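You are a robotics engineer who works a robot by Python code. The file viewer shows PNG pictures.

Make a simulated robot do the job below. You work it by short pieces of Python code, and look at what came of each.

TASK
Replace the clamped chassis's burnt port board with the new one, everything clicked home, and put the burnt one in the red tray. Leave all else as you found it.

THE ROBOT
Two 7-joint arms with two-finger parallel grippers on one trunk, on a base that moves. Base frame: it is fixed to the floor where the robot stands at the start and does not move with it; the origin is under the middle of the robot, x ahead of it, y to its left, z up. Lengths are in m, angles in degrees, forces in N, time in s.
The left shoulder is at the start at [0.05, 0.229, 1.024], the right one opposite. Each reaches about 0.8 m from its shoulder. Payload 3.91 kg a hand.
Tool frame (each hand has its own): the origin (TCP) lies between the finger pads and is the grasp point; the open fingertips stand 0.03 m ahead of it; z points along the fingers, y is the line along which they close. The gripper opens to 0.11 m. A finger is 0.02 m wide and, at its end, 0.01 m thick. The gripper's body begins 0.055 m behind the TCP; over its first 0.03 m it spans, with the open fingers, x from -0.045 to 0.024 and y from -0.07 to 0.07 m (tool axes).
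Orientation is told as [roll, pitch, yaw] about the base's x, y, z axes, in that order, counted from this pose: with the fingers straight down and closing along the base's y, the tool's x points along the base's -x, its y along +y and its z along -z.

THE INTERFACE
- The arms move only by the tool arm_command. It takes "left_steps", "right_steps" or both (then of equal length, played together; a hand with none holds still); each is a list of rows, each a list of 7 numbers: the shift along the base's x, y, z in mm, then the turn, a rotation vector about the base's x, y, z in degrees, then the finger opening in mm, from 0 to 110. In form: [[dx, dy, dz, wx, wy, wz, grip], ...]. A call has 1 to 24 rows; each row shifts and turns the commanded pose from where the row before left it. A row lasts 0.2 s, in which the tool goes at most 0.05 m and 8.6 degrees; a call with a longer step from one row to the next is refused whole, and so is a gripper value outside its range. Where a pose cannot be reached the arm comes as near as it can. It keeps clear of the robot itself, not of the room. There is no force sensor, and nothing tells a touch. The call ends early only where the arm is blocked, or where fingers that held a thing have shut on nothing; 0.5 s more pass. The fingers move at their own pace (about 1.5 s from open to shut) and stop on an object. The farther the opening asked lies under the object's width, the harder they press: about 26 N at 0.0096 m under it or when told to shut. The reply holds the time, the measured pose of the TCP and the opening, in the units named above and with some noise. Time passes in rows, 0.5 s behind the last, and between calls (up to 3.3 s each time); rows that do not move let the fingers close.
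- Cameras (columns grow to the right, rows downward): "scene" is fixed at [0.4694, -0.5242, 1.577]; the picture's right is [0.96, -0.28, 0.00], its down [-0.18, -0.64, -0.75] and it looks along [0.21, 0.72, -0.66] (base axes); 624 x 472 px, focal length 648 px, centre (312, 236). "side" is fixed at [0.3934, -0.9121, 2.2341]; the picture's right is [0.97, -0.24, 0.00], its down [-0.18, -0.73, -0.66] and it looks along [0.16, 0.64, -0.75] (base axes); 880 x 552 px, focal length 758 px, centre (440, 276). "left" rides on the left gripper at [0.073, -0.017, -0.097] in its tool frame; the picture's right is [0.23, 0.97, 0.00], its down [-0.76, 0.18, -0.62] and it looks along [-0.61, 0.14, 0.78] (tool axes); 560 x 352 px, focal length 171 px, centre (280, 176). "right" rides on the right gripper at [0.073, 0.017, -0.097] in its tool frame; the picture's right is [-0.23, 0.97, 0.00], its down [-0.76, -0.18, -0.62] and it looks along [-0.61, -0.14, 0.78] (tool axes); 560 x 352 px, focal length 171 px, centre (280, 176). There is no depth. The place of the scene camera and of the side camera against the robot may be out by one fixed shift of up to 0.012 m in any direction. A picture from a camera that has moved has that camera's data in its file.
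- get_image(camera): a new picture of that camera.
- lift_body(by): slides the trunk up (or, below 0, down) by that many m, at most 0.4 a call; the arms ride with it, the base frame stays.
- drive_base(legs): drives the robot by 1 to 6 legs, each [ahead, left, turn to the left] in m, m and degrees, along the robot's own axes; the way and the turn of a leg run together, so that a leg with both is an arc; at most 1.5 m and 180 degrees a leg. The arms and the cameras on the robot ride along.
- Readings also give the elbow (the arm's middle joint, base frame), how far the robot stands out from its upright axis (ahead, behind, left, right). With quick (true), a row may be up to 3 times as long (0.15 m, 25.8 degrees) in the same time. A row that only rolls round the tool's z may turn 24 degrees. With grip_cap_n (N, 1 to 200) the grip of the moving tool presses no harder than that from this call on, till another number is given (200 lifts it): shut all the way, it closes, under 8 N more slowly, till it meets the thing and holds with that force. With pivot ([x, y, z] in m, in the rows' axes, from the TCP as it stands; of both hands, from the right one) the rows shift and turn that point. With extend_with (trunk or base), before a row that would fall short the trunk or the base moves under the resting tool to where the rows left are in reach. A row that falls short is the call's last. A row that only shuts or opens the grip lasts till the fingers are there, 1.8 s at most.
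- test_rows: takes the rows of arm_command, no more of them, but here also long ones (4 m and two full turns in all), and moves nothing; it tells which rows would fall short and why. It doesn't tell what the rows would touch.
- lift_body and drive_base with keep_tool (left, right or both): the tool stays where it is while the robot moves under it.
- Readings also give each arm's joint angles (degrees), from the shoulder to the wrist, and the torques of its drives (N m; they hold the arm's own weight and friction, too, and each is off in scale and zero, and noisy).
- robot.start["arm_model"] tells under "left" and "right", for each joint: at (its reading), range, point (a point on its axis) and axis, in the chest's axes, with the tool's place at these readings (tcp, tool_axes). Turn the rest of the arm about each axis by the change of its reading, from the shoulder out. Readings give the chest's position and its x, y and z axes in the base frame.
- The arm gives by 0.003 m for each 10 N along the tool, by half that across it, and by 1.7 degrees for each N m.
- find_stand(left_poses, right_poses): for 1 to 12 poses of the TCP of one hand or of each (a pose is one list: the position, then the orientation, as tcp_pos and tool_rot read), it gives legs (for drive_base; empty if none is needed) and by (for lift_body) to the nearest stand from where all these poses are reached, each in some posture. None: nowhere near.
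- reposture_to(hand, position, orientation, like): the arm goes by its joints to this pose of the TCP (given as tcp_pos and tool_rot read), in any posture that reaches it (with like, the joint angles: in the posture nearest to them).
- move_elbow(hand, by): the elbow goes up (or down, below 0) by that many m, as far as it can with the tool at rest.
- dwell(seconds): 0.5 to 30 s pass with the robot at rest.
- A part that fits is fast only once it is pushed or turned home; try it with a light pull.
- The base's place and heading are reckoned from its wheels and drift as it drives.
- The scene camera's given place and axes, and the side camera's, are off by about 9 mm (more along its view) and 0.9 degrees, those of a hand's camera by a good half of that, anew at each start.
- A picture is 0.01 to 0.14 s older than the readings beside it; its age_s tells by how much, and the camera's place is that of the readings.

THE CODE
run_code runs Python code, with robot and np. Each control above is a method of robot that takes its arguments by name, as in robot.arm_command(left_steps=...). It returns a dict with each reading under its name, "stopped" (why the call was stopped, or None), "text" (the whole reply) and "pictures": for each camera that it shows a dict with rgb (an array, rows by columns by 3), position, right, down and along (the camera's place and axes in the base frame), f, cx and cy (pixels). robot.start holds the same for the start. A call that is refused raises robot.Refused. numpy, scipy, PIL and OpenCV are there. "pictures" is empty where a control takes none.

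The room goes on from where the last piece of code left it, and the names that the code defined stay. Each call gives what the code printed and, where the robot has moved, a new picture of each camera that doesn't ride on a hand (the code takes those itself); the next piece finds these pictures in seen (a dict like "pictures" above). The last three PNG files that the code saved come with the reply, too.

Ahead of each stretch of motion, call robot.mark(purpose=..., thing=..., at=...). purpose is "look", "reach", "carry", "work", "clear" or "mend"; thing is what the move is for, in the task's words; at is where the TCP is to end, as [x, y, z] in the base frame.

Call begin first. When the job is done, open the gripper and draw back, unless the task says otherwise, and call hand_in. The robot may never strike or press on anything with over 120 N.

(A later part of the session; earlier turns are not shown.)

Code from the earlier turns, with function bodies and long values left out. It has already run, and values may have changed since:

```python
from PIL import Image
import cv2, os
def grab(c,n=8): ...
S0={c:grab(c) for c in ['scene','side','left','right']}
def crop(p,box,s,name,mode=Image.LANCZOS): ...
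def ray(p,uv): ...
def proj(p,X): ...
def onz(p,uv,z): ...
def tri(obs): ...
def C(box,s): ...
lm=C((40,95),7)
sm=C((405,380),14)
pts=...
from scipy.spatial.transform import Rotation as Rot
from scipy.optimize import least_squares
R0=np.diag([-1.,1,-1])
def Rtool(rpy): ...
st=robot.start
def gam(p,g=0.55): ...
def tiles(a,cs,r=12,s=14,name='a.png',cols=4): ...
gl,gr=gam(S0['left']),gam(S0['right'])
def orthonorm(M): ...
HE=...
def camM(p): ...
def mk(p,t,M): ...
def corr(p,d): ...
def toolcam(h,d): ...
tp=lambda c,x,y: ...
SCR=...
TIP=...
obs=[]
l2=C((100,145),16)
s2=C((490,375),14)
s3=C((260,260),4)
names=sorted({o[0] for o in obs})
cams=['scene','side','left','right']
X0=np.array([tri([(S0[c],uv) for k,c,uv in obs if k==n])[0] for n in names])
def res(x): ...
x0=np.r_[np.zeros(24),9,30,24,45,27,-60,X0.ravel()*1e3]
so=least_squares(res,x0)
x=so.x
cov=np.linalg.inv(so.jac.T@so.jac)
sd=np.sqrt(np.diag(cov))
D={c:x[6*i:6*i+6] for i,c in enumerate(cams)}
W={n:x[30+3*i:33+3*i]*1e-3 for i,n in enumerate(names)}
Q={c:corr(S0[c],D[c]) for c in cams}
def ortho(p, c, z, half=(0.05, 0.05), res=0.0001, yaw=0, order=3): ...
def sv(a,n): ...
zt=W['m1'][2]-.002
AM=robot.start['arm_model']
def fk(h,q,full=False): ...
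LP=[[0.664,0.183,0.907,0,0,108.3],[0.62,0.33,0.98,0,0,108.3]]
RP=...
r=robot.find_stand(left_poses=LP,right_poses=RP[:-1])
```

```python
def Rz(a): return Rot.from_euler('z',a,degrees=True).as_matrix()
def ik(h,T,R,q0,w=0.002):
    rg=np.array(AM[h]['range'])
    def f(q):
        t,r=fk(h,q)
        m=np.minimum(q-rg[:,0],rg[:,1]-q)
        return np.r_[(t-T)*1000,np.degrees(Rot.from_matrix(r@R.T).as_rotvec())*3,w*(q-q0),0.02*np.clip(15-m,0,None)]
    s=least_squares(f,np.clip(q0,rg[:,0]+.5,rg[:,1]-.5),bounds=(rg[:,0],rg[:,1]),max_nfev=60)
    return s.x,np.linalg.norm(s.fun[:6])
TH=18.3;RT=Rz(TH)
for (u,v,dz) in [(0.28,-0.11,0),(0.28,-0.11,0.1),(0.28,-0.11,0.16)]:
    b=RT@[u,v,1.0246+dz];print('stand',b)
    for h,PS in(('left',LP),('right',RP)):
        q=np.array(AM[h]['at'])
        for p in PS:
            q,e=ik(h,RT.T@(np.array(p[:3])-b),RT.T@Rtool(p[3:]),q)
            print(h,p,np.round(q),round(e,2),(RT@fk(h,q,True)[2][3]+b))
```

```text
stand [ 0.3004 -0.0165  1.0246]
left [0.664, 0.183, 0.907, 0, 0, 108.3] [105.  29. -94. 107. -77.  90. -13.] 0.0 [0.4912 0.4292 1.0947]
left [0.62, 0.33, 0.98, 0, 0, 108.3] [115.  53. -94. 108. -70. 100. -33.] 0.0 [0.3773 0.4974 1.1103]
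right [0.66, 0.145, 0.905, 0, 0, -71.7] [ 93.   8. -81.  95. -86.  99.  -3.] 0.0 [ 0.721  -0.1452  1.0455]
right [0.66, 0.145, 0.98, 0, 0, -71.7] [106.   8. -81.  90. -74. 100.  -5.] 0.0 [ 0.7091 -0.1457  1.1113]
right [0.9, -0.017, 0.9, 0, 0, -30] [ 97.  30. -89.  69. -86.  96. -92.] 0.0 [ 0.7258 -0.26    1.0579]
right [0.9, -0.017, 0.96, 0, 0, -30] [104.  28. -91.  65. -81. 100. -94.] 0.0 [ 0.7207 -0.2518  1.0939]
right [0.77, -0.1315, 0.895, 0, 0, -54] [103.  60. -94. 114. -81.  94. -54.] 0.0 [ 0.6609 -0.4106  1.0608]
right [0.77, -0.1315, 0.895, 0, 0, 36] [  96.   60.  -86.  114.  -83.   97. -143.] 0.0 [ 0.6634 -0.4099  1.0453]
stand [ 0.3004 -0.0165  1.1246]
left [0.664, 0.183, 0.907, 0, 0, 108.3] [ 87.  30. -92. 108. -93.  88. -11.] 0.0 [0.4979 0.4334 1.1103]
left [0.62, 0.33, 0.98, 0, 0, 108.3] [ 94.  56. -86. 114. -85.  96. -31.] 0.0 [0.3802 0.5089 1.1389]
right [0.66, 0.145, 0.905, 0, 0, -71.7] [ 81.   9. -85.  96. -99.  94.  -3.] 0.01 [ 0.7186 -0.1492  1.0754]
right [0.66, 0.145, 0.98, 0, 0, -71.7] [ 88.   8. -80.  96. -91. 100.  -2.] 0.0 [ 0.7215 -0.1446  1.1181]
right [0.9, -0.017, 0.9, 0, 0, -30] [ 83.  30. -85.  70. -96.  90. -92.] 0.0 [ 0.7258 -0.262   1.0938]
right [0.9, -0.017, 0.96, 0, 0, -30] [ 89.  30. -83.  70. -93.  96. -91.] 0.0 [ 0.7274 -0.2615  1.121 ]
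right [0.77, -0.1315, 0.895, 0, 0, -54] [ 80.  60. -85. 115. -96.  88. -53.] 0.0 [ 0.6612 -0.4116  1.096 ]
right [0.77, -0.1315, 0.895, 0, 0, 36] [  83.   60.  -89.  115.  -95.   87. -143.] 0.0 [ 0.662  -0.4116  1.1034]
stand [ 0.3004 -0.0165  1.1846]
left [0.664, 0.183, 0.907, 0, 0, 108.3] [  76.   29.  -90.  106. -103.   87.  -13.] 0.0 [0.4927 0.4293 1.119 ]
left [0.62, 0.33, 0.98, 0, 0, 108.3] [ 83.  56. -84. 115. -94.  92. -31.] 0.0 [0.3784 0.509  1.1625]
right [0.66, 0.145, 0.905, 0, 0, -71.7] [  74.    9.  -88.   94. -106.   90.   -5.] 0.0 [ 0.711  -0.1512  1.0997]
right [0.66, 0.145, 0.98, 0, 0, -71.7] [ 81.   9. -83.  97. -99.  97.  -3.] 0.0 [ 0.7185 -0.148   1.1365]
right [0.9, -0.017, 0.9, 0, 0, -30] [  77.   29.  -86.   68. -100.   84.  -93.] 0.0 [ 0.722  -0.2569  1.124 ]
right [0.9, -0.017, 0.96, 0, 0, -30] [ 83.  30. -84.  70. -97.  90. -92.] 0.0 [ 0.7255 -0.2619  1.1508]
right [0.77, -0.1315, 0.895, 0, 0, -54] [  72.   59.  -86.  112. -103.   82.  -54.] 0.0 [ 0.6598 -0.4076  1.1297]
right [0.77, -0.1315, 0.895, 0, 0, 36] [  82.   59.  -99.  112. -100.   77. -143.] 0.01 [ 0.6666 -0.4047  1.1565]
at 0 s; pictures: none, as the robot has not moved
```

```python
robot.mark(purpose="reach",thing="chassis's flex cable on the burnt port board",at=[0.744,0.32,1.095])
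r=robot.drive_base(legs=[[0.297,-0.0616,18.6]]);print(r['text']);last=r
S1={c:grab(c,12) for c in ['scene','side','left','right']}
crop(S1['left'],(0,0,560,352),2.5,'a.png');crop(S1['right'],(0,0,560,352),2.5,'b.png')
print({k:v for k,v in S1['scene'].items() if k not in('rgb','f32')})
```

```text
clock: 2.3
left_tcp_pos: [0.7329, 0.3321, 1.0951]
left_tool_rot: [0.0, -0.1, 19.3]
left_gripper_width: 0.1101
left_joint angles: [116.0, 24.6, -84.6, 61.1, -76.0, 115.2, -139.2]
left_joint torques: [19.61, 0.53, 2.68, -0.41, 0.11, 0.19, -0.04]
left_elbow: [0.4754, 0.4125, 1.1513]
right_tcp_pos: [0.7062, -0.0726, 1.0105]
right_tool_rot: [0.2, -0.1, 19.2]
right_gripper_width: 0.1102
right_joint angles: [98.7, 47.5, -65.3, 114.2, -70.4, 115.2, -107.5]
right_joint torques: [10.91, -0.13, 5.6, -1.3, -0.01, 0.02, -0.03]
right_elbow: [0.6959, -0.3415, 1.0627]
trunk travel left (down, up): [-0.244, 0.259]
robot x, y, heading: [0.2945, -0.0099, 19.1]
stands out: [0.575, 0.295, 0.405, 0.513]
chest position: [0.2951, -0.0122, 1.0245]
chest axes: [[0.944, 0.33, -0.0003], [-0.33, 0.944, 0.0], [0.0003, 0.0001, 1.0]]
{'position': array([ 0.4694, -0.5242,  1.577 ]), 'right': array([ 0.9606, -0.2778,  0.    ]), 'down': array([-0.1842, -0.637 , -0.7485]), 'along': array([ 0.2079,  0.7191, -0.6631]), 'f': 648.4, 'cx': 312.0, 'cy': 236.0, 'age_s': 0.087, 'sd': np.float32(0.7153287)}
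at 2 s; pictures: scene, side, a.png, b.png
```

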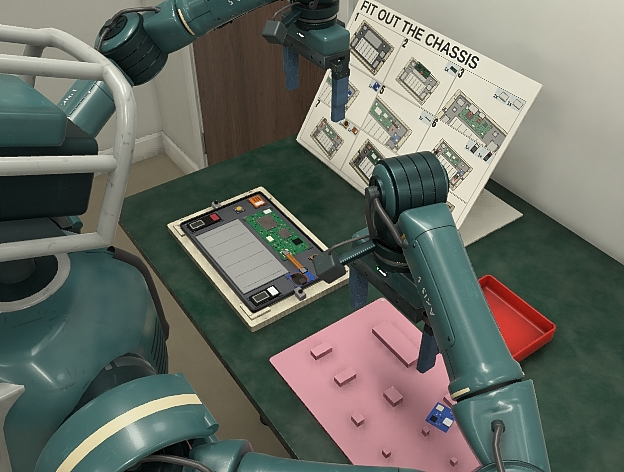

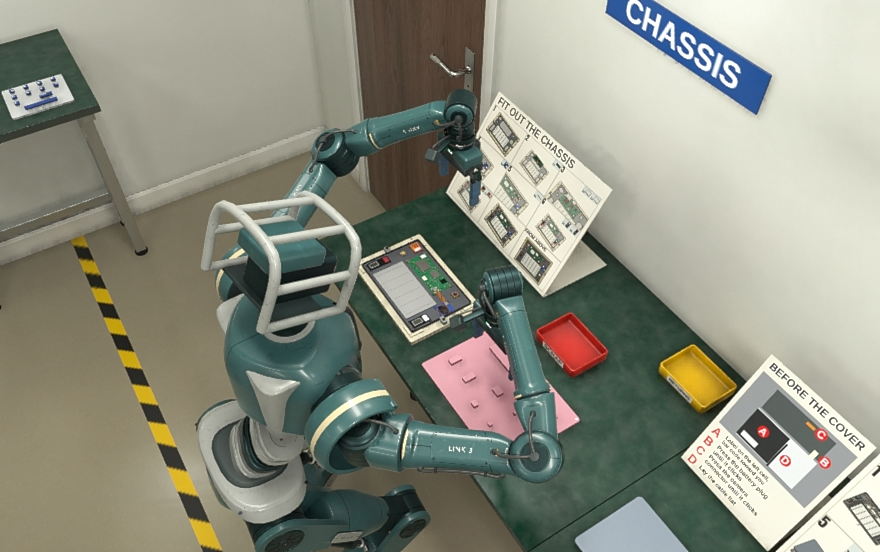

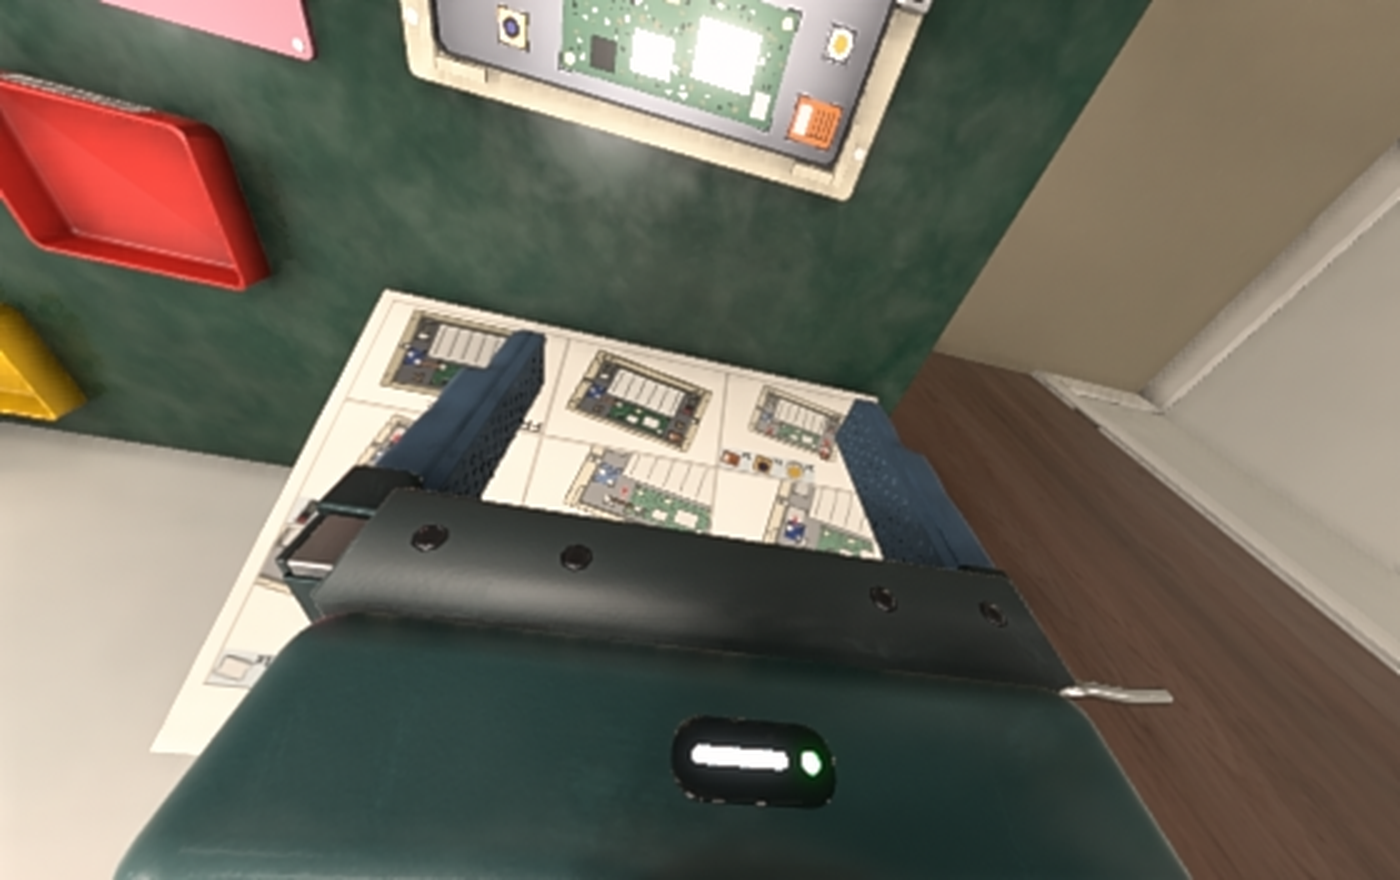

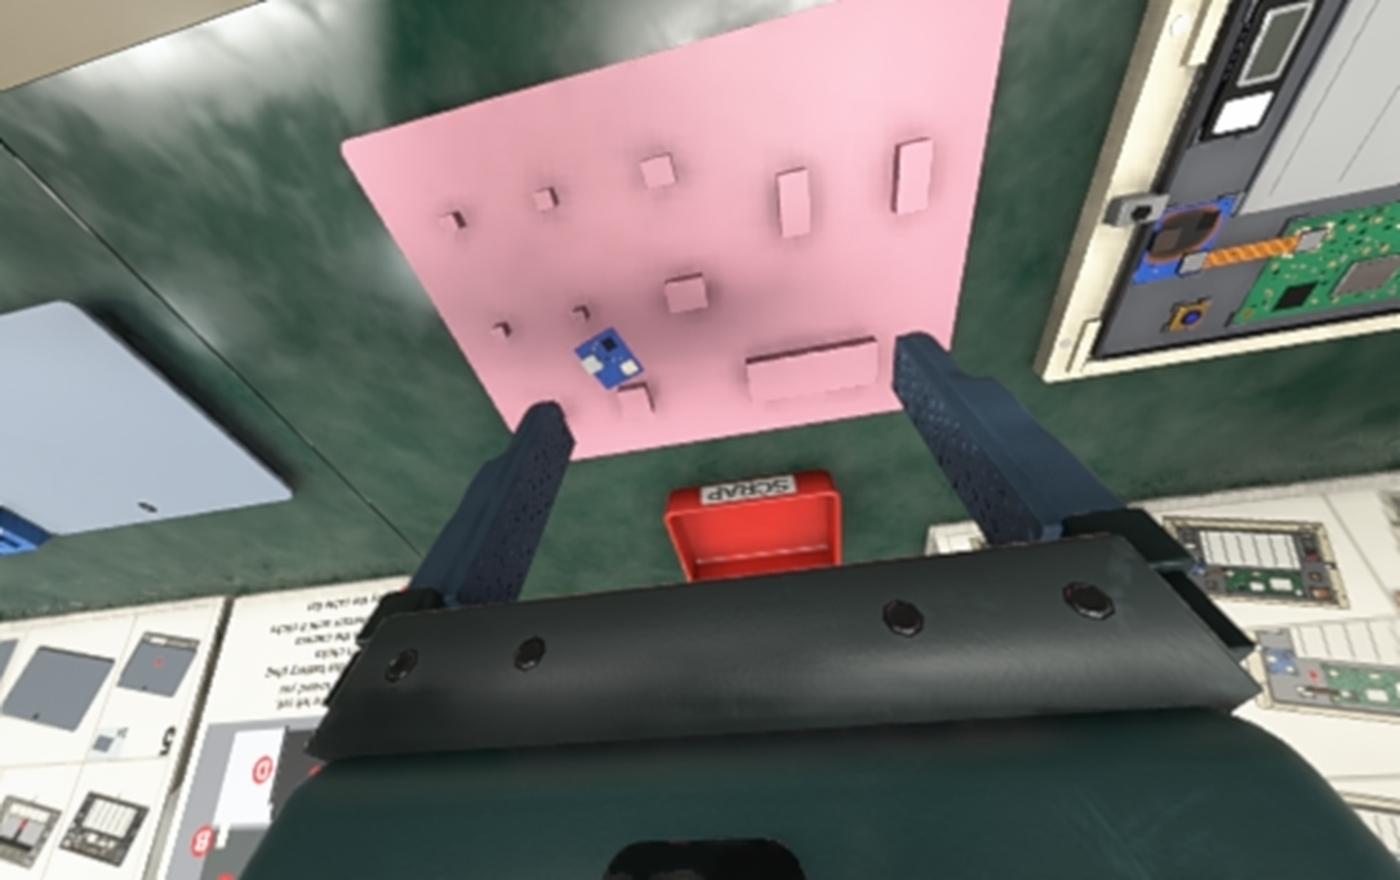

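```python
S1['right']=grab('right',30)
crop(S1['right'],(435,65,545,140),12,'a.png');crop(S1['right'],(215,115,280,175),16,'b.png')
im=Image.new('RGB',(1400,1200))
im.paste(crop(S1['right'],(460,200,560,290),7,None).rotate(180),(0,0))
im.paste(crop(S1['left'],(220,135,360,225),7,None).rotate(180),(0,600))
im.save('c.png')
```

```text
at 2 s; pictures: a.png, b.png, c.png
```

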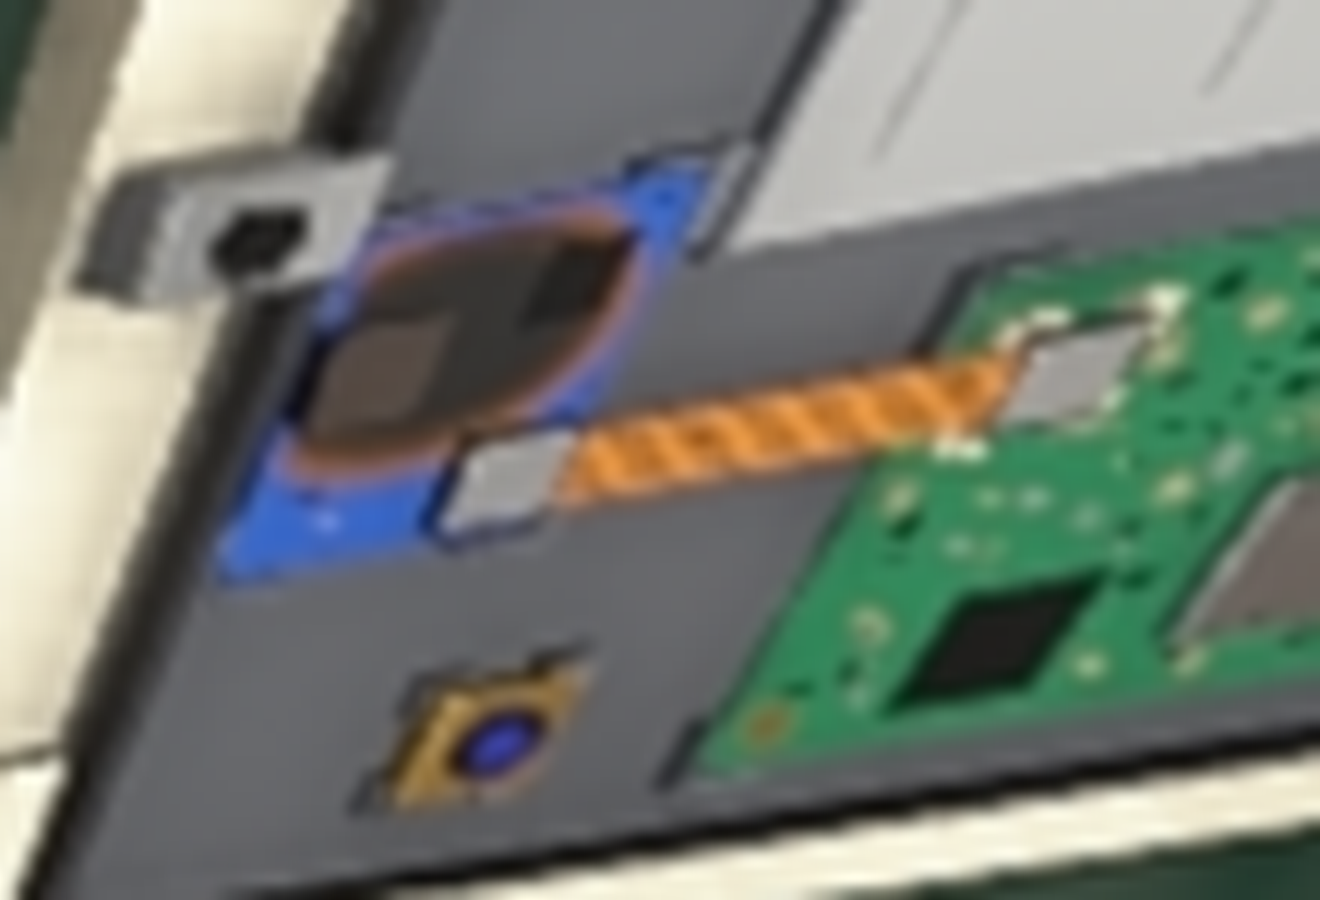

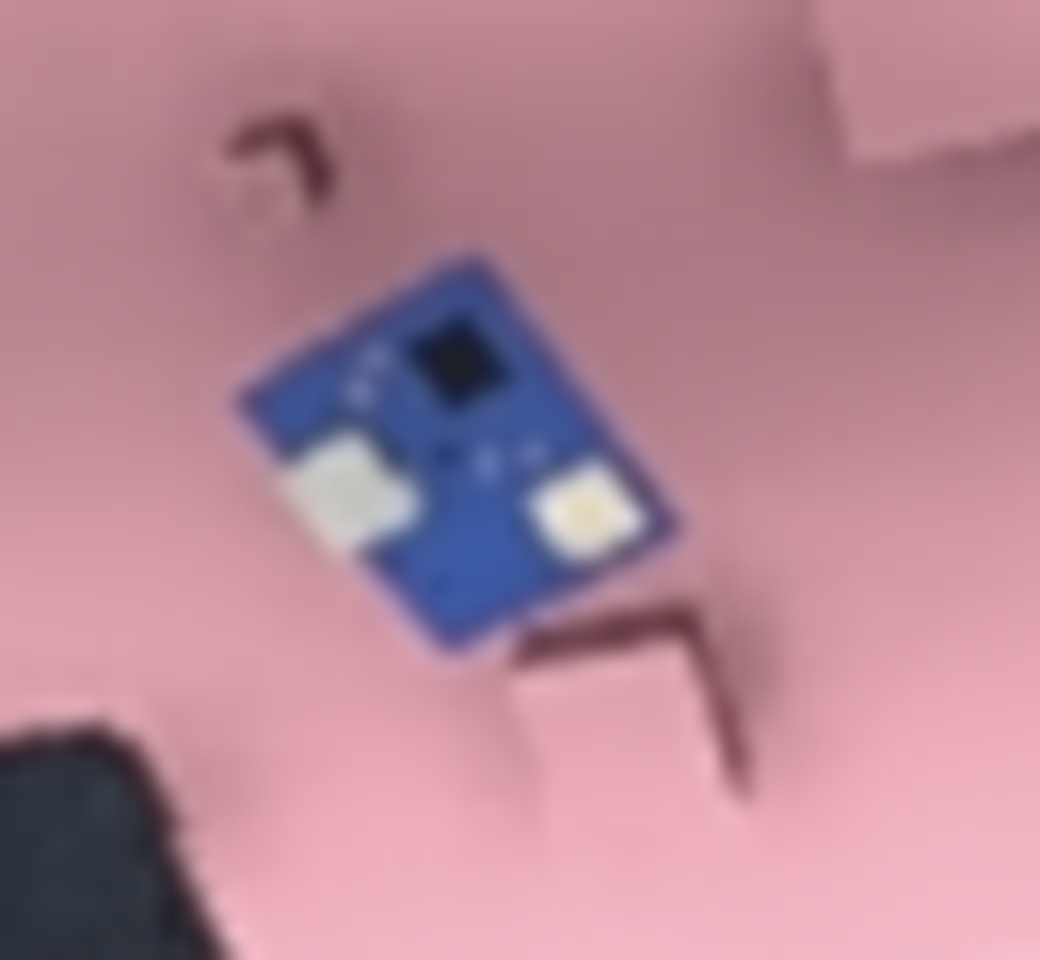

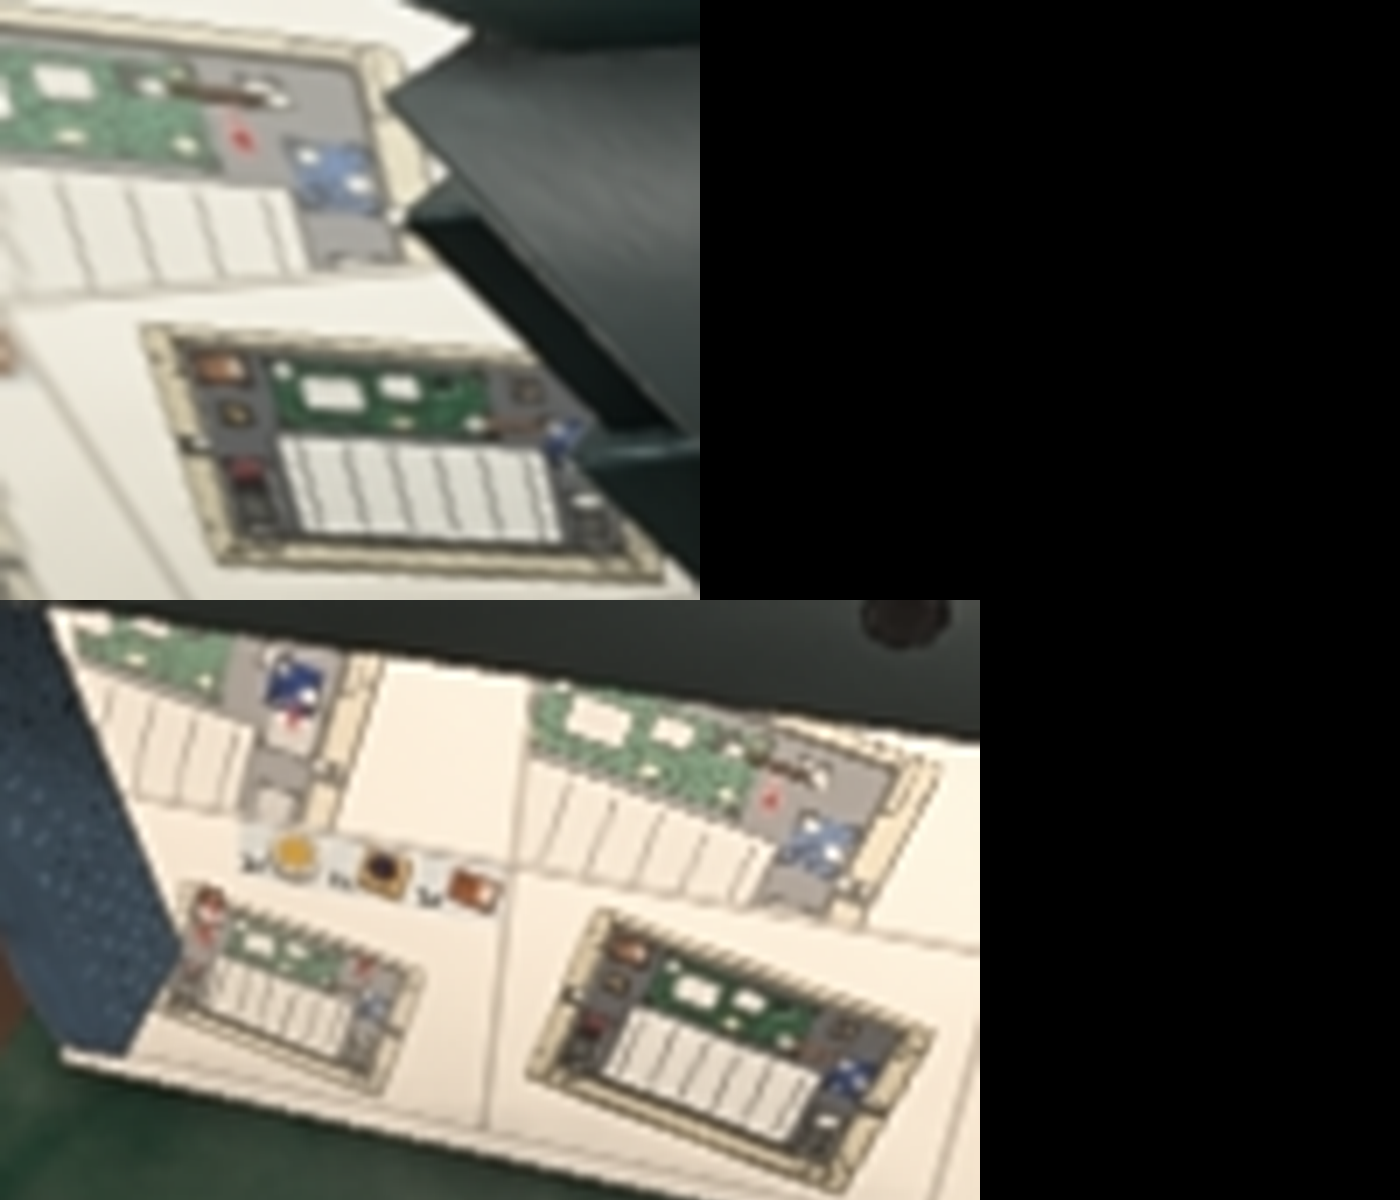

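```python
Q1={c:corr(S1[c],D[c]) for c in cams}
ra=C((435,65),12);rb=C((215,115),16);l1=C((0,0),2.5)
for n,uv in [('plugA',ra(1075,372)),('plugB',ra(507,480)),('lens',ra(497,744)),('chip',ra(997,640)),('nb1',rb(690,528)),('nb3',rb(232,402))]:
    print(n,onz(Q1['right'],uv,W[n][2]),onz(Q1['right'],uv,W[n][2])-W[n])
for n,uv in [('lens',l1(511,27)),('chip',l1(603,53)),('white2',l1(760,106)),('yellow',l1(842,42))]:
    print(n,onz(Q1['left'],uv,W[n][2])-W[n])
sv(ortho(Q1['right'],W['plugB'],W['plugB'][2]-.002,(.05,.065),.0001,18.3),'b.png')
```

```text
plugA [0.6493 0.2055 0.8798] [-0.0066 -0.0006  0.    ]
plugB [0.6654 0.1588 0.8798] [-0.0062 -0.0005  0.    ]
lens [0.6909 0.1805 0.8803] [-0.0068 -0.0012  0.    ]
chip [0.6742 0.2256 0.8787] [-0.0069 -0.0022  0.    ]
nb1 [ 0.7679 -0.1081  0.865 ] [-0.0061  0.0019  0.    ]
nb3 [ 0.76   -0.152   0.8646] [-0.0045  0.0012  0.    ]
lens [-0.0064  0.0035  0.    ]
chip [-0.0064  0.0031  0.    ]
white2 [-0.006   0.0033  0.    ]
yellow [-0.0066  0.0034  0.    ]
at 2 s; pictures: b.png
```

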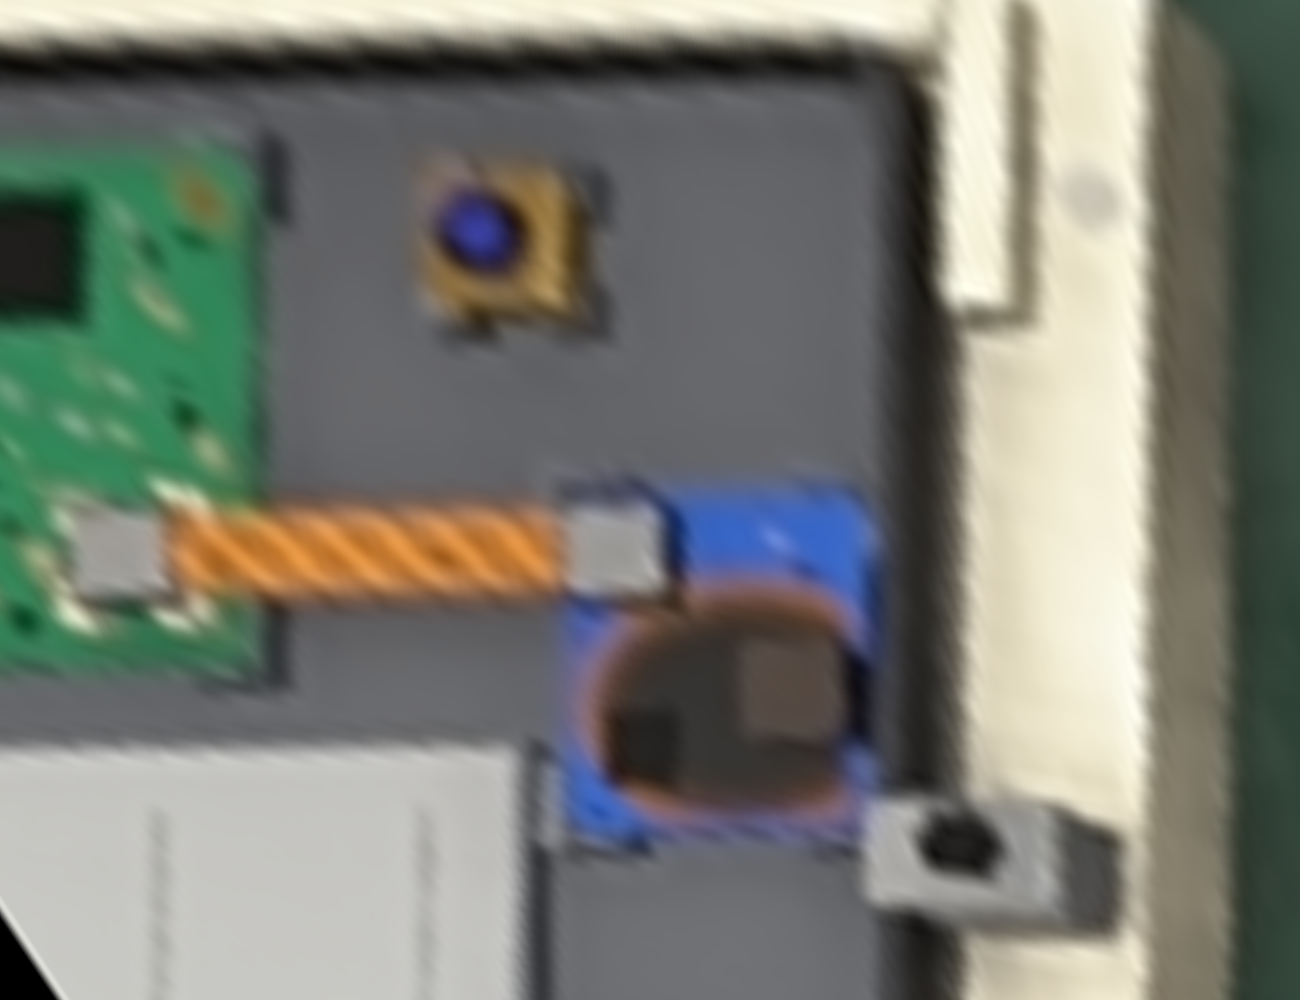

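```python
CMD={h:dict(t=np.array(last[h+'_tcp_pos']),R=Rtool(last[h+'_tool_rot']),g=110.) for h in('left','right')}
LOG=[]
def path(h,wps,vmax=.035,wmax=7.5,n=None,ease=True):
    """wps: list of (pos, rpy or R or None, grip or None). smooth-timed rows through the waypoints"""
    c=CMD[h];T=[c['t']];Rs=[c['R']];Gs=[c['g']]
    for p,o,g in wps:
        T.append(np.array(p,float));Rs.append(Rs[-1] if o is None else (np.array(o) if np.ndim(o)==2 else Rtool(o)));Gs.append(Gs[-1] if g is None else g)
    rv=[Rot.from_matrix(Rs[i+1]@Rs[i].T).as_rotvec() for i in range(len(wps))]
    L=np.array([max(np.linalg.norm(T[i+1]-T[i])/vmax,np.degrees(np.linalg.norm(rv[i]))/wmax,1e-3) for i in range(len(wps))]);cum=np.r_[0,np.cumsum(L)]
    if n is None:n=int(np.ceil(cum[-1]+(1 if ease else 0)))
    w=np.ones(n)
    if ease and n>2:w[0]=w[-1]=.5
    s=np.cumsum(w)/w.sum()*cum[-1];rows=[];pt,pR=T[0],Rs[0]
    for si in s:
        i=min(np.searchsorted(cum,si-1e-9)-1,len(wps)-1);a=(si-cum[i])/L[i]
        t=T[i]+a*(T[i+1]-T[i]);R=Rot.from_rotvec(a*rv[i]).as_matrix()@Rs[i]
        rows.append([*map(float,(t-pt)*1000),*map(float,np.degrees(Rot.from_matrix(R@pR.T).as_rotvec())),float(Gs[i+1])]);pt,pR=t,R
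    return rows
def send(left=None,right=None,quiet=False,**kw):
    global last
    a={}
    if left:a['left_steps']=left
    if right:a['right_steps']=right
    r=robot.arm_command(**a,**kw);last=r
    for h,rows in(('left',left),('right',right)):
        if rows:
            for w in rows:
                CMD[h]['t']=CMD[h]['t']+np.array(w[:3])/1000;CMD[h]['R']=Rot.from_rotvec(np.radians(w[3:6])).as_matrix()@CMD[h]['R'];CMD[h]['g']=w[6]
            if not quiet: show(h,r)
    LOG.append(({h:dict(CMD[h]) for h in CMD},{k:v for k,v in r.items() if k!='pictures'}))
    if r['stopped']:print('STOPPED',r['text'])
    return r
def show(h,r):
    print(h,'t',r['clock'],'pos',r[h+'_tcp_pos'],'err mm',np.round((np.array(r[h+'_tcp_pos'])-CMD[h]['t'])*1000,1),'rot',r[h+'_tool_rot'],'w',r[h+'_gripper_width'],'\n   q',r[h+'_joint angles'],'tau',r[h+'_joint torques'],'chest',r['chest position'])
V={}
def view(name,h,n=24):
    p=grab(h,n);p['hand']=h;p['cmd']=dict(CMD[h]);p['read']={k:v for k,v in last.items() if k!='pictures'};V[name]=p;return p
view('L1','left');view('R1','right')
rows=path('left',[([0.664,0.198,0.962],[0,0,68],30)])
print(len(rows),robot.test_rows(left_steps=rows)['text'])
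robot.mark(purpose="reach",thing="flex cable on the burnt port board",at=[0.657,0.184,0.908])
r=send(left=rows);print(r['pictures'].keys())
p=view('L2','left');print(p['position'])
crop(p,(0,0,560,352),2.5,'a.png')
```

```text
8 every row is in reach
left t 4.3 pos [0.6646, 0.1953, 0.9605] err mm [ 0.6 -2.7 -1.5] rot [0.1, 0.0, 68.1] w 0.03 
   q [118.9, 26.7, -102.0, 101.2, -64.4, 87.0, -60.1] tau [17.47, 1.23, 3.27, -2.14, 0.18, 0.21, -0.04] chest [0.2956, -0.0122, 1.0244]
dict_keys([])
[0.6533 0.1222 1.0579]
at 4 s; pictures: scene, side, a.png
```

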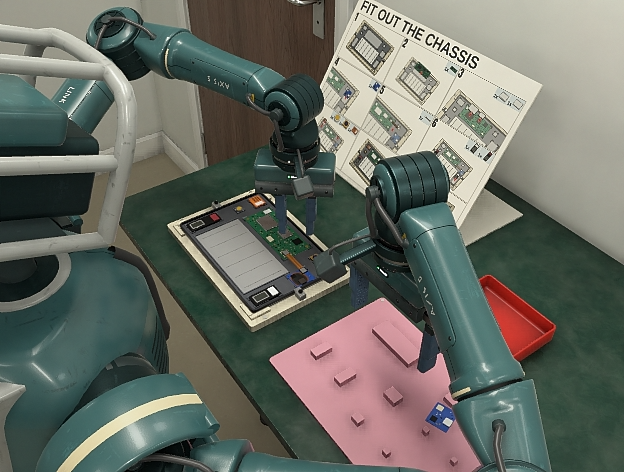

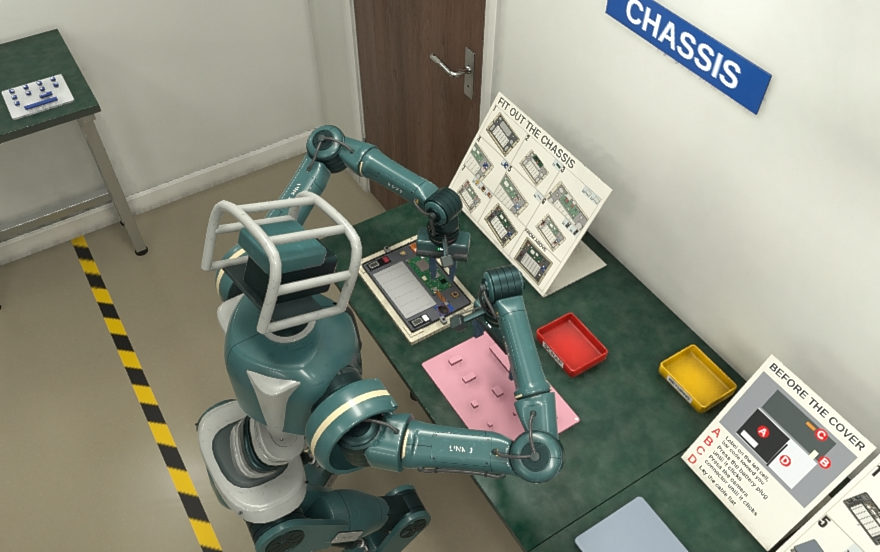

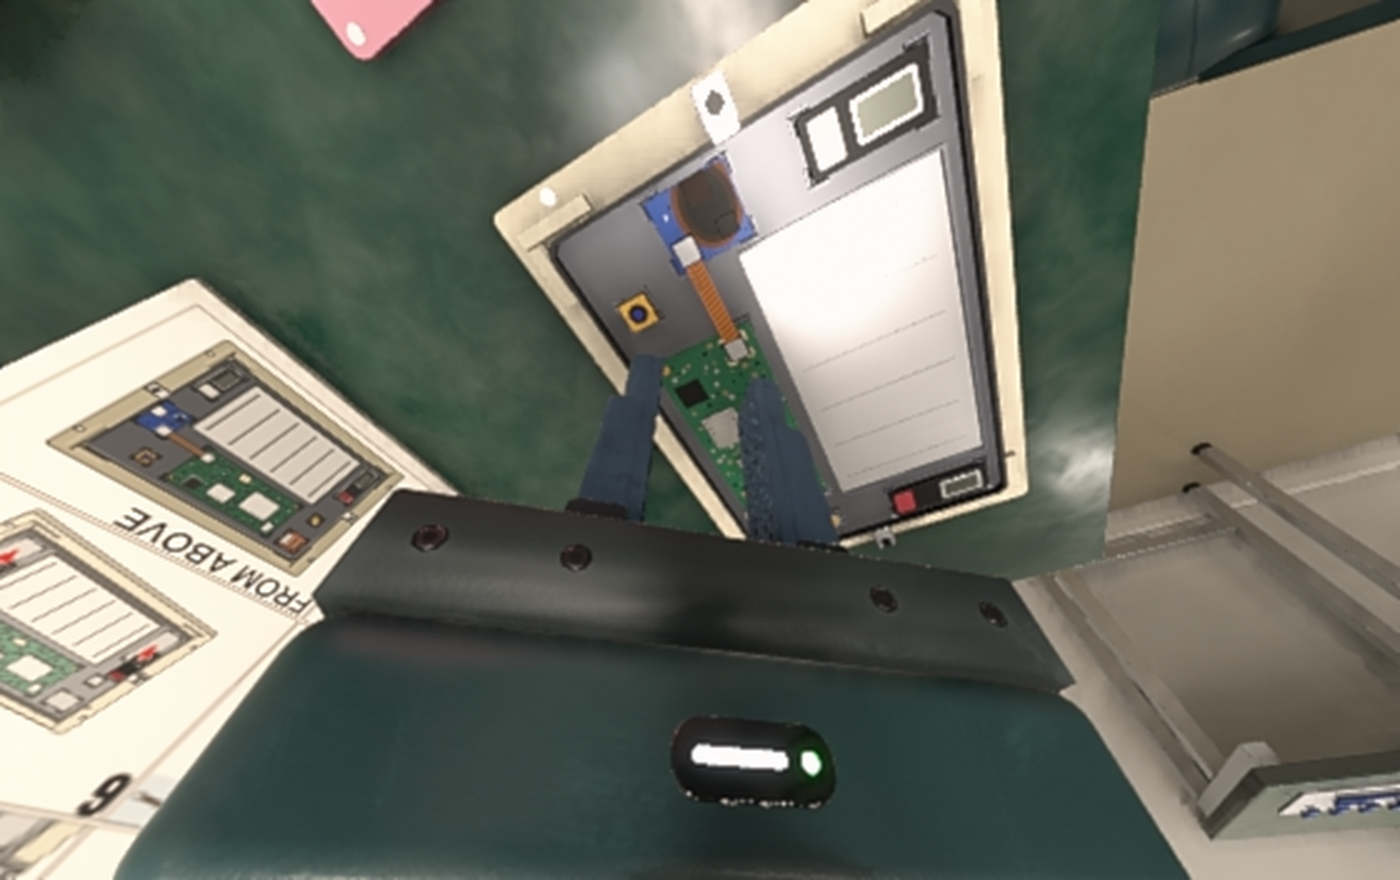

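```python
def tcp_from_cam(p,h):
    M=camM(p);R=M@HE[h][1].T;return p['position']-R@HE[h][0],R
def rpy(R):return Rot.from_matrix(R@R0.T).as_euler('xyz',degrees=True)
for k in V:
    t,R=tcp_from_cam(V[k],V[k]['hand']);print(k,t,rpy(R),(t-V[k]['cmd']['t'])*1000)
for i in range(3):
    r=robot.get_image(camera='left');t,R=tcp_from_cam(r['pictures']['left'],'left');print(t,rpy(R),r['taken'])
p=view('L2','left',40)
q=view('R1b','right',20);t,R=tcp_from_cam(q,'right');print(t,rpy(R))
print(cv2.phaseCorrelate(V['R1']['f32'][20:160,150:400,1].copy(),q['f32'][20:160,150:400,1].copy()))
crop(p,(235,50,325,155),12,'a.png')
```

```text
L1 [0.7328 0.3319 1.0953] [-0.0473 -0.0638 19.2281] [-0.1495 -0.1976  0.1677]
R1 [ 0.7064 -0.073   1.0109] [ 0.1769 -0.0915 19.3573] [ 0.2497 -0.3928  0.3657]
L2 [0.6648 0.1962 0.961 ] [ 0.169   0.0696 68.0701] [ 0.8002 -1.7548 -1.039 ]
[0.6648 0.1962 0.961 ] [ 0.169   0.0696 68.0701] 
[0.6648 0.1962 0.961 ] [ 0.169   0.0696 68.0701] 
[0.6648 0.1962 0.961 ] [ 0.169   0.0696 68.0701] 
[ 0.707  -0.0729  1.011 ] [ 0.1741 -0.0947 19.3626]
((0.004244056382262329, -0.4722065710114265), 1.0152071285247803)
at 4 s; pictures: a.png
```

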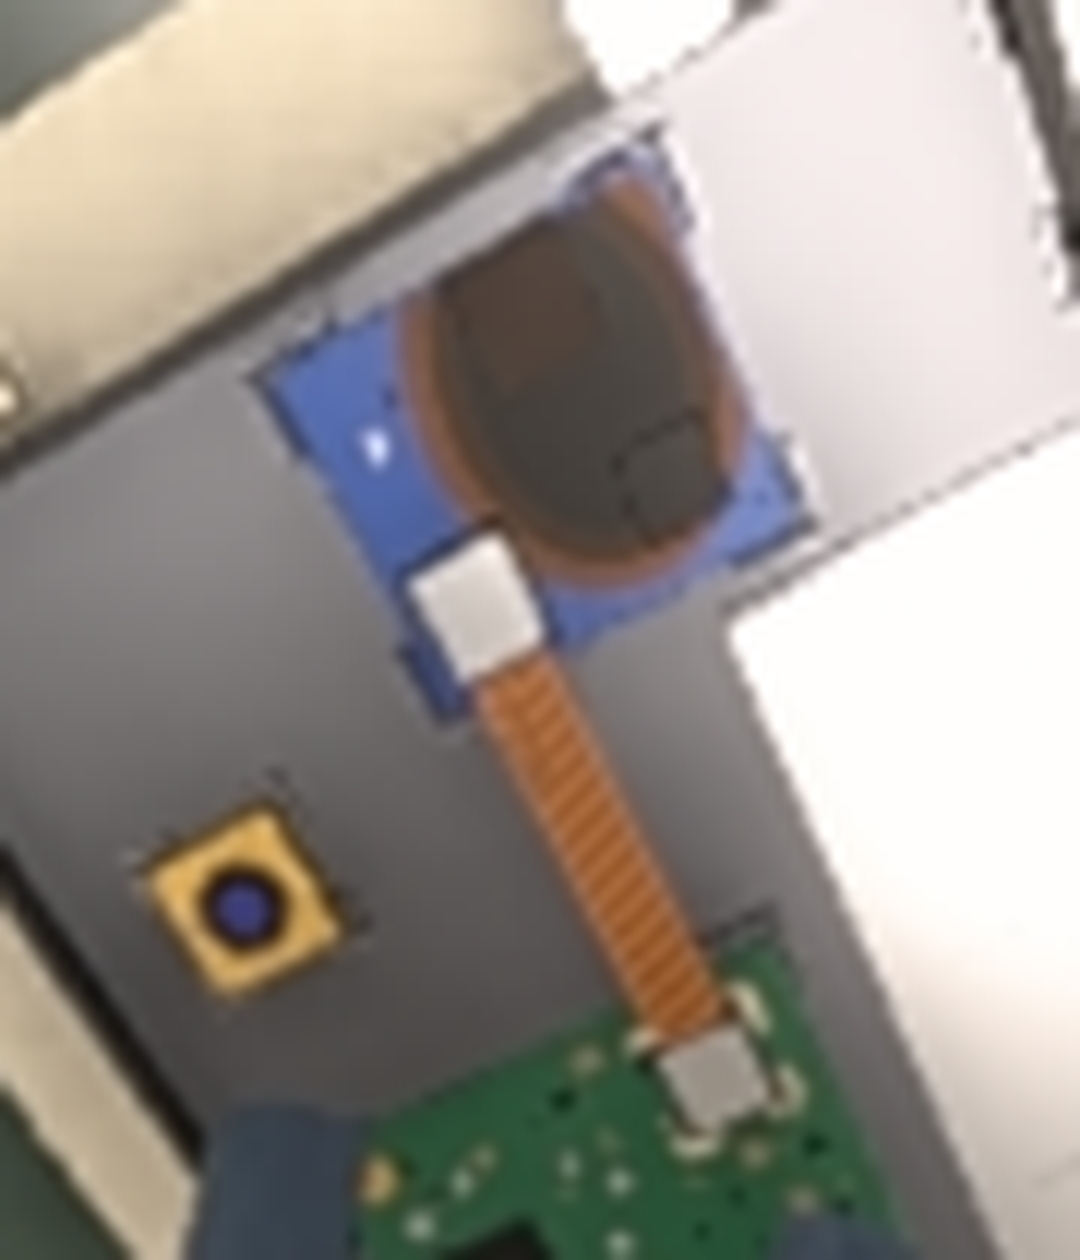

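```python
QL=corr(V['L2'],D['left']);QR=corr(V['R1'],D['right']);a2=C((235,50),12)
A_=tri([(QL,a2(715,1073)),(QR,ra(1075,372))]);B_=tri([(QL,a2(477,606)),(QR,ra(507,480))]);print(A_,B_)
print(onz(QL,a2(715,1073),.879),onz(QL,a2(477,606),.879))
mid=(onz(QL,a2(715,1073),.879)+onz(QL,a2(477,606),.879))/2
r=send(left=path('left',[([mid[0],mid[1],0.926],[0,0,108.3],17)]))
p=view('L3','left',40);t,R=tcp_from_cam(p,'left');print(t,rpy(R),(t-CMD['left']['t'])*1000)
q=view('R1c','right',30);t,R=tcp_from_cam(q,'right');print(t,rpy(R))
crop(p,(0,0,560,352),2.5,'a.png');crop(p,(225,55,345,185),10,'b.png');crop(q,(435,55,560,160),10,'c.png')
```

```text
(array([0.6497, 0.2091, 0.8771]), [array([0.2, 0. ]), array([-0.2,  0.2])]) (array([0.6657, 0.1628, 0.8762]), [array([-0.2,  0. ]), array([ 0.2, -0.2])])
[0.6499 0.2081 0.879 ] [0.6653 0.1622 0.879 ]
left t 6.3 pos [0.6585, 0.185, 0.9264] err mm [ 0.9 -0.1  0.4] rot [0.3, 0.0, 108.5] w 0.0169 
   q [119.4, 25.2, -107.7, 104.7, -65.0, 80.0, -17.7] tau [17.41, 1.63, 3.75, -1.53, 0.14, 0.14, -0.08] chest [0.2955, -0.0122, 1.0244]
[0.6599 0.1865 0.926 ] [  0.1629  -0.0483 108.4356] [2.2223 1.3207 0.0095]
[ 0.707 -0.073  1.011] [ 0.1786 -0.1026 19.3551]
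at 6 s; pictures: scene, side, a.png, b.png, c.png
```

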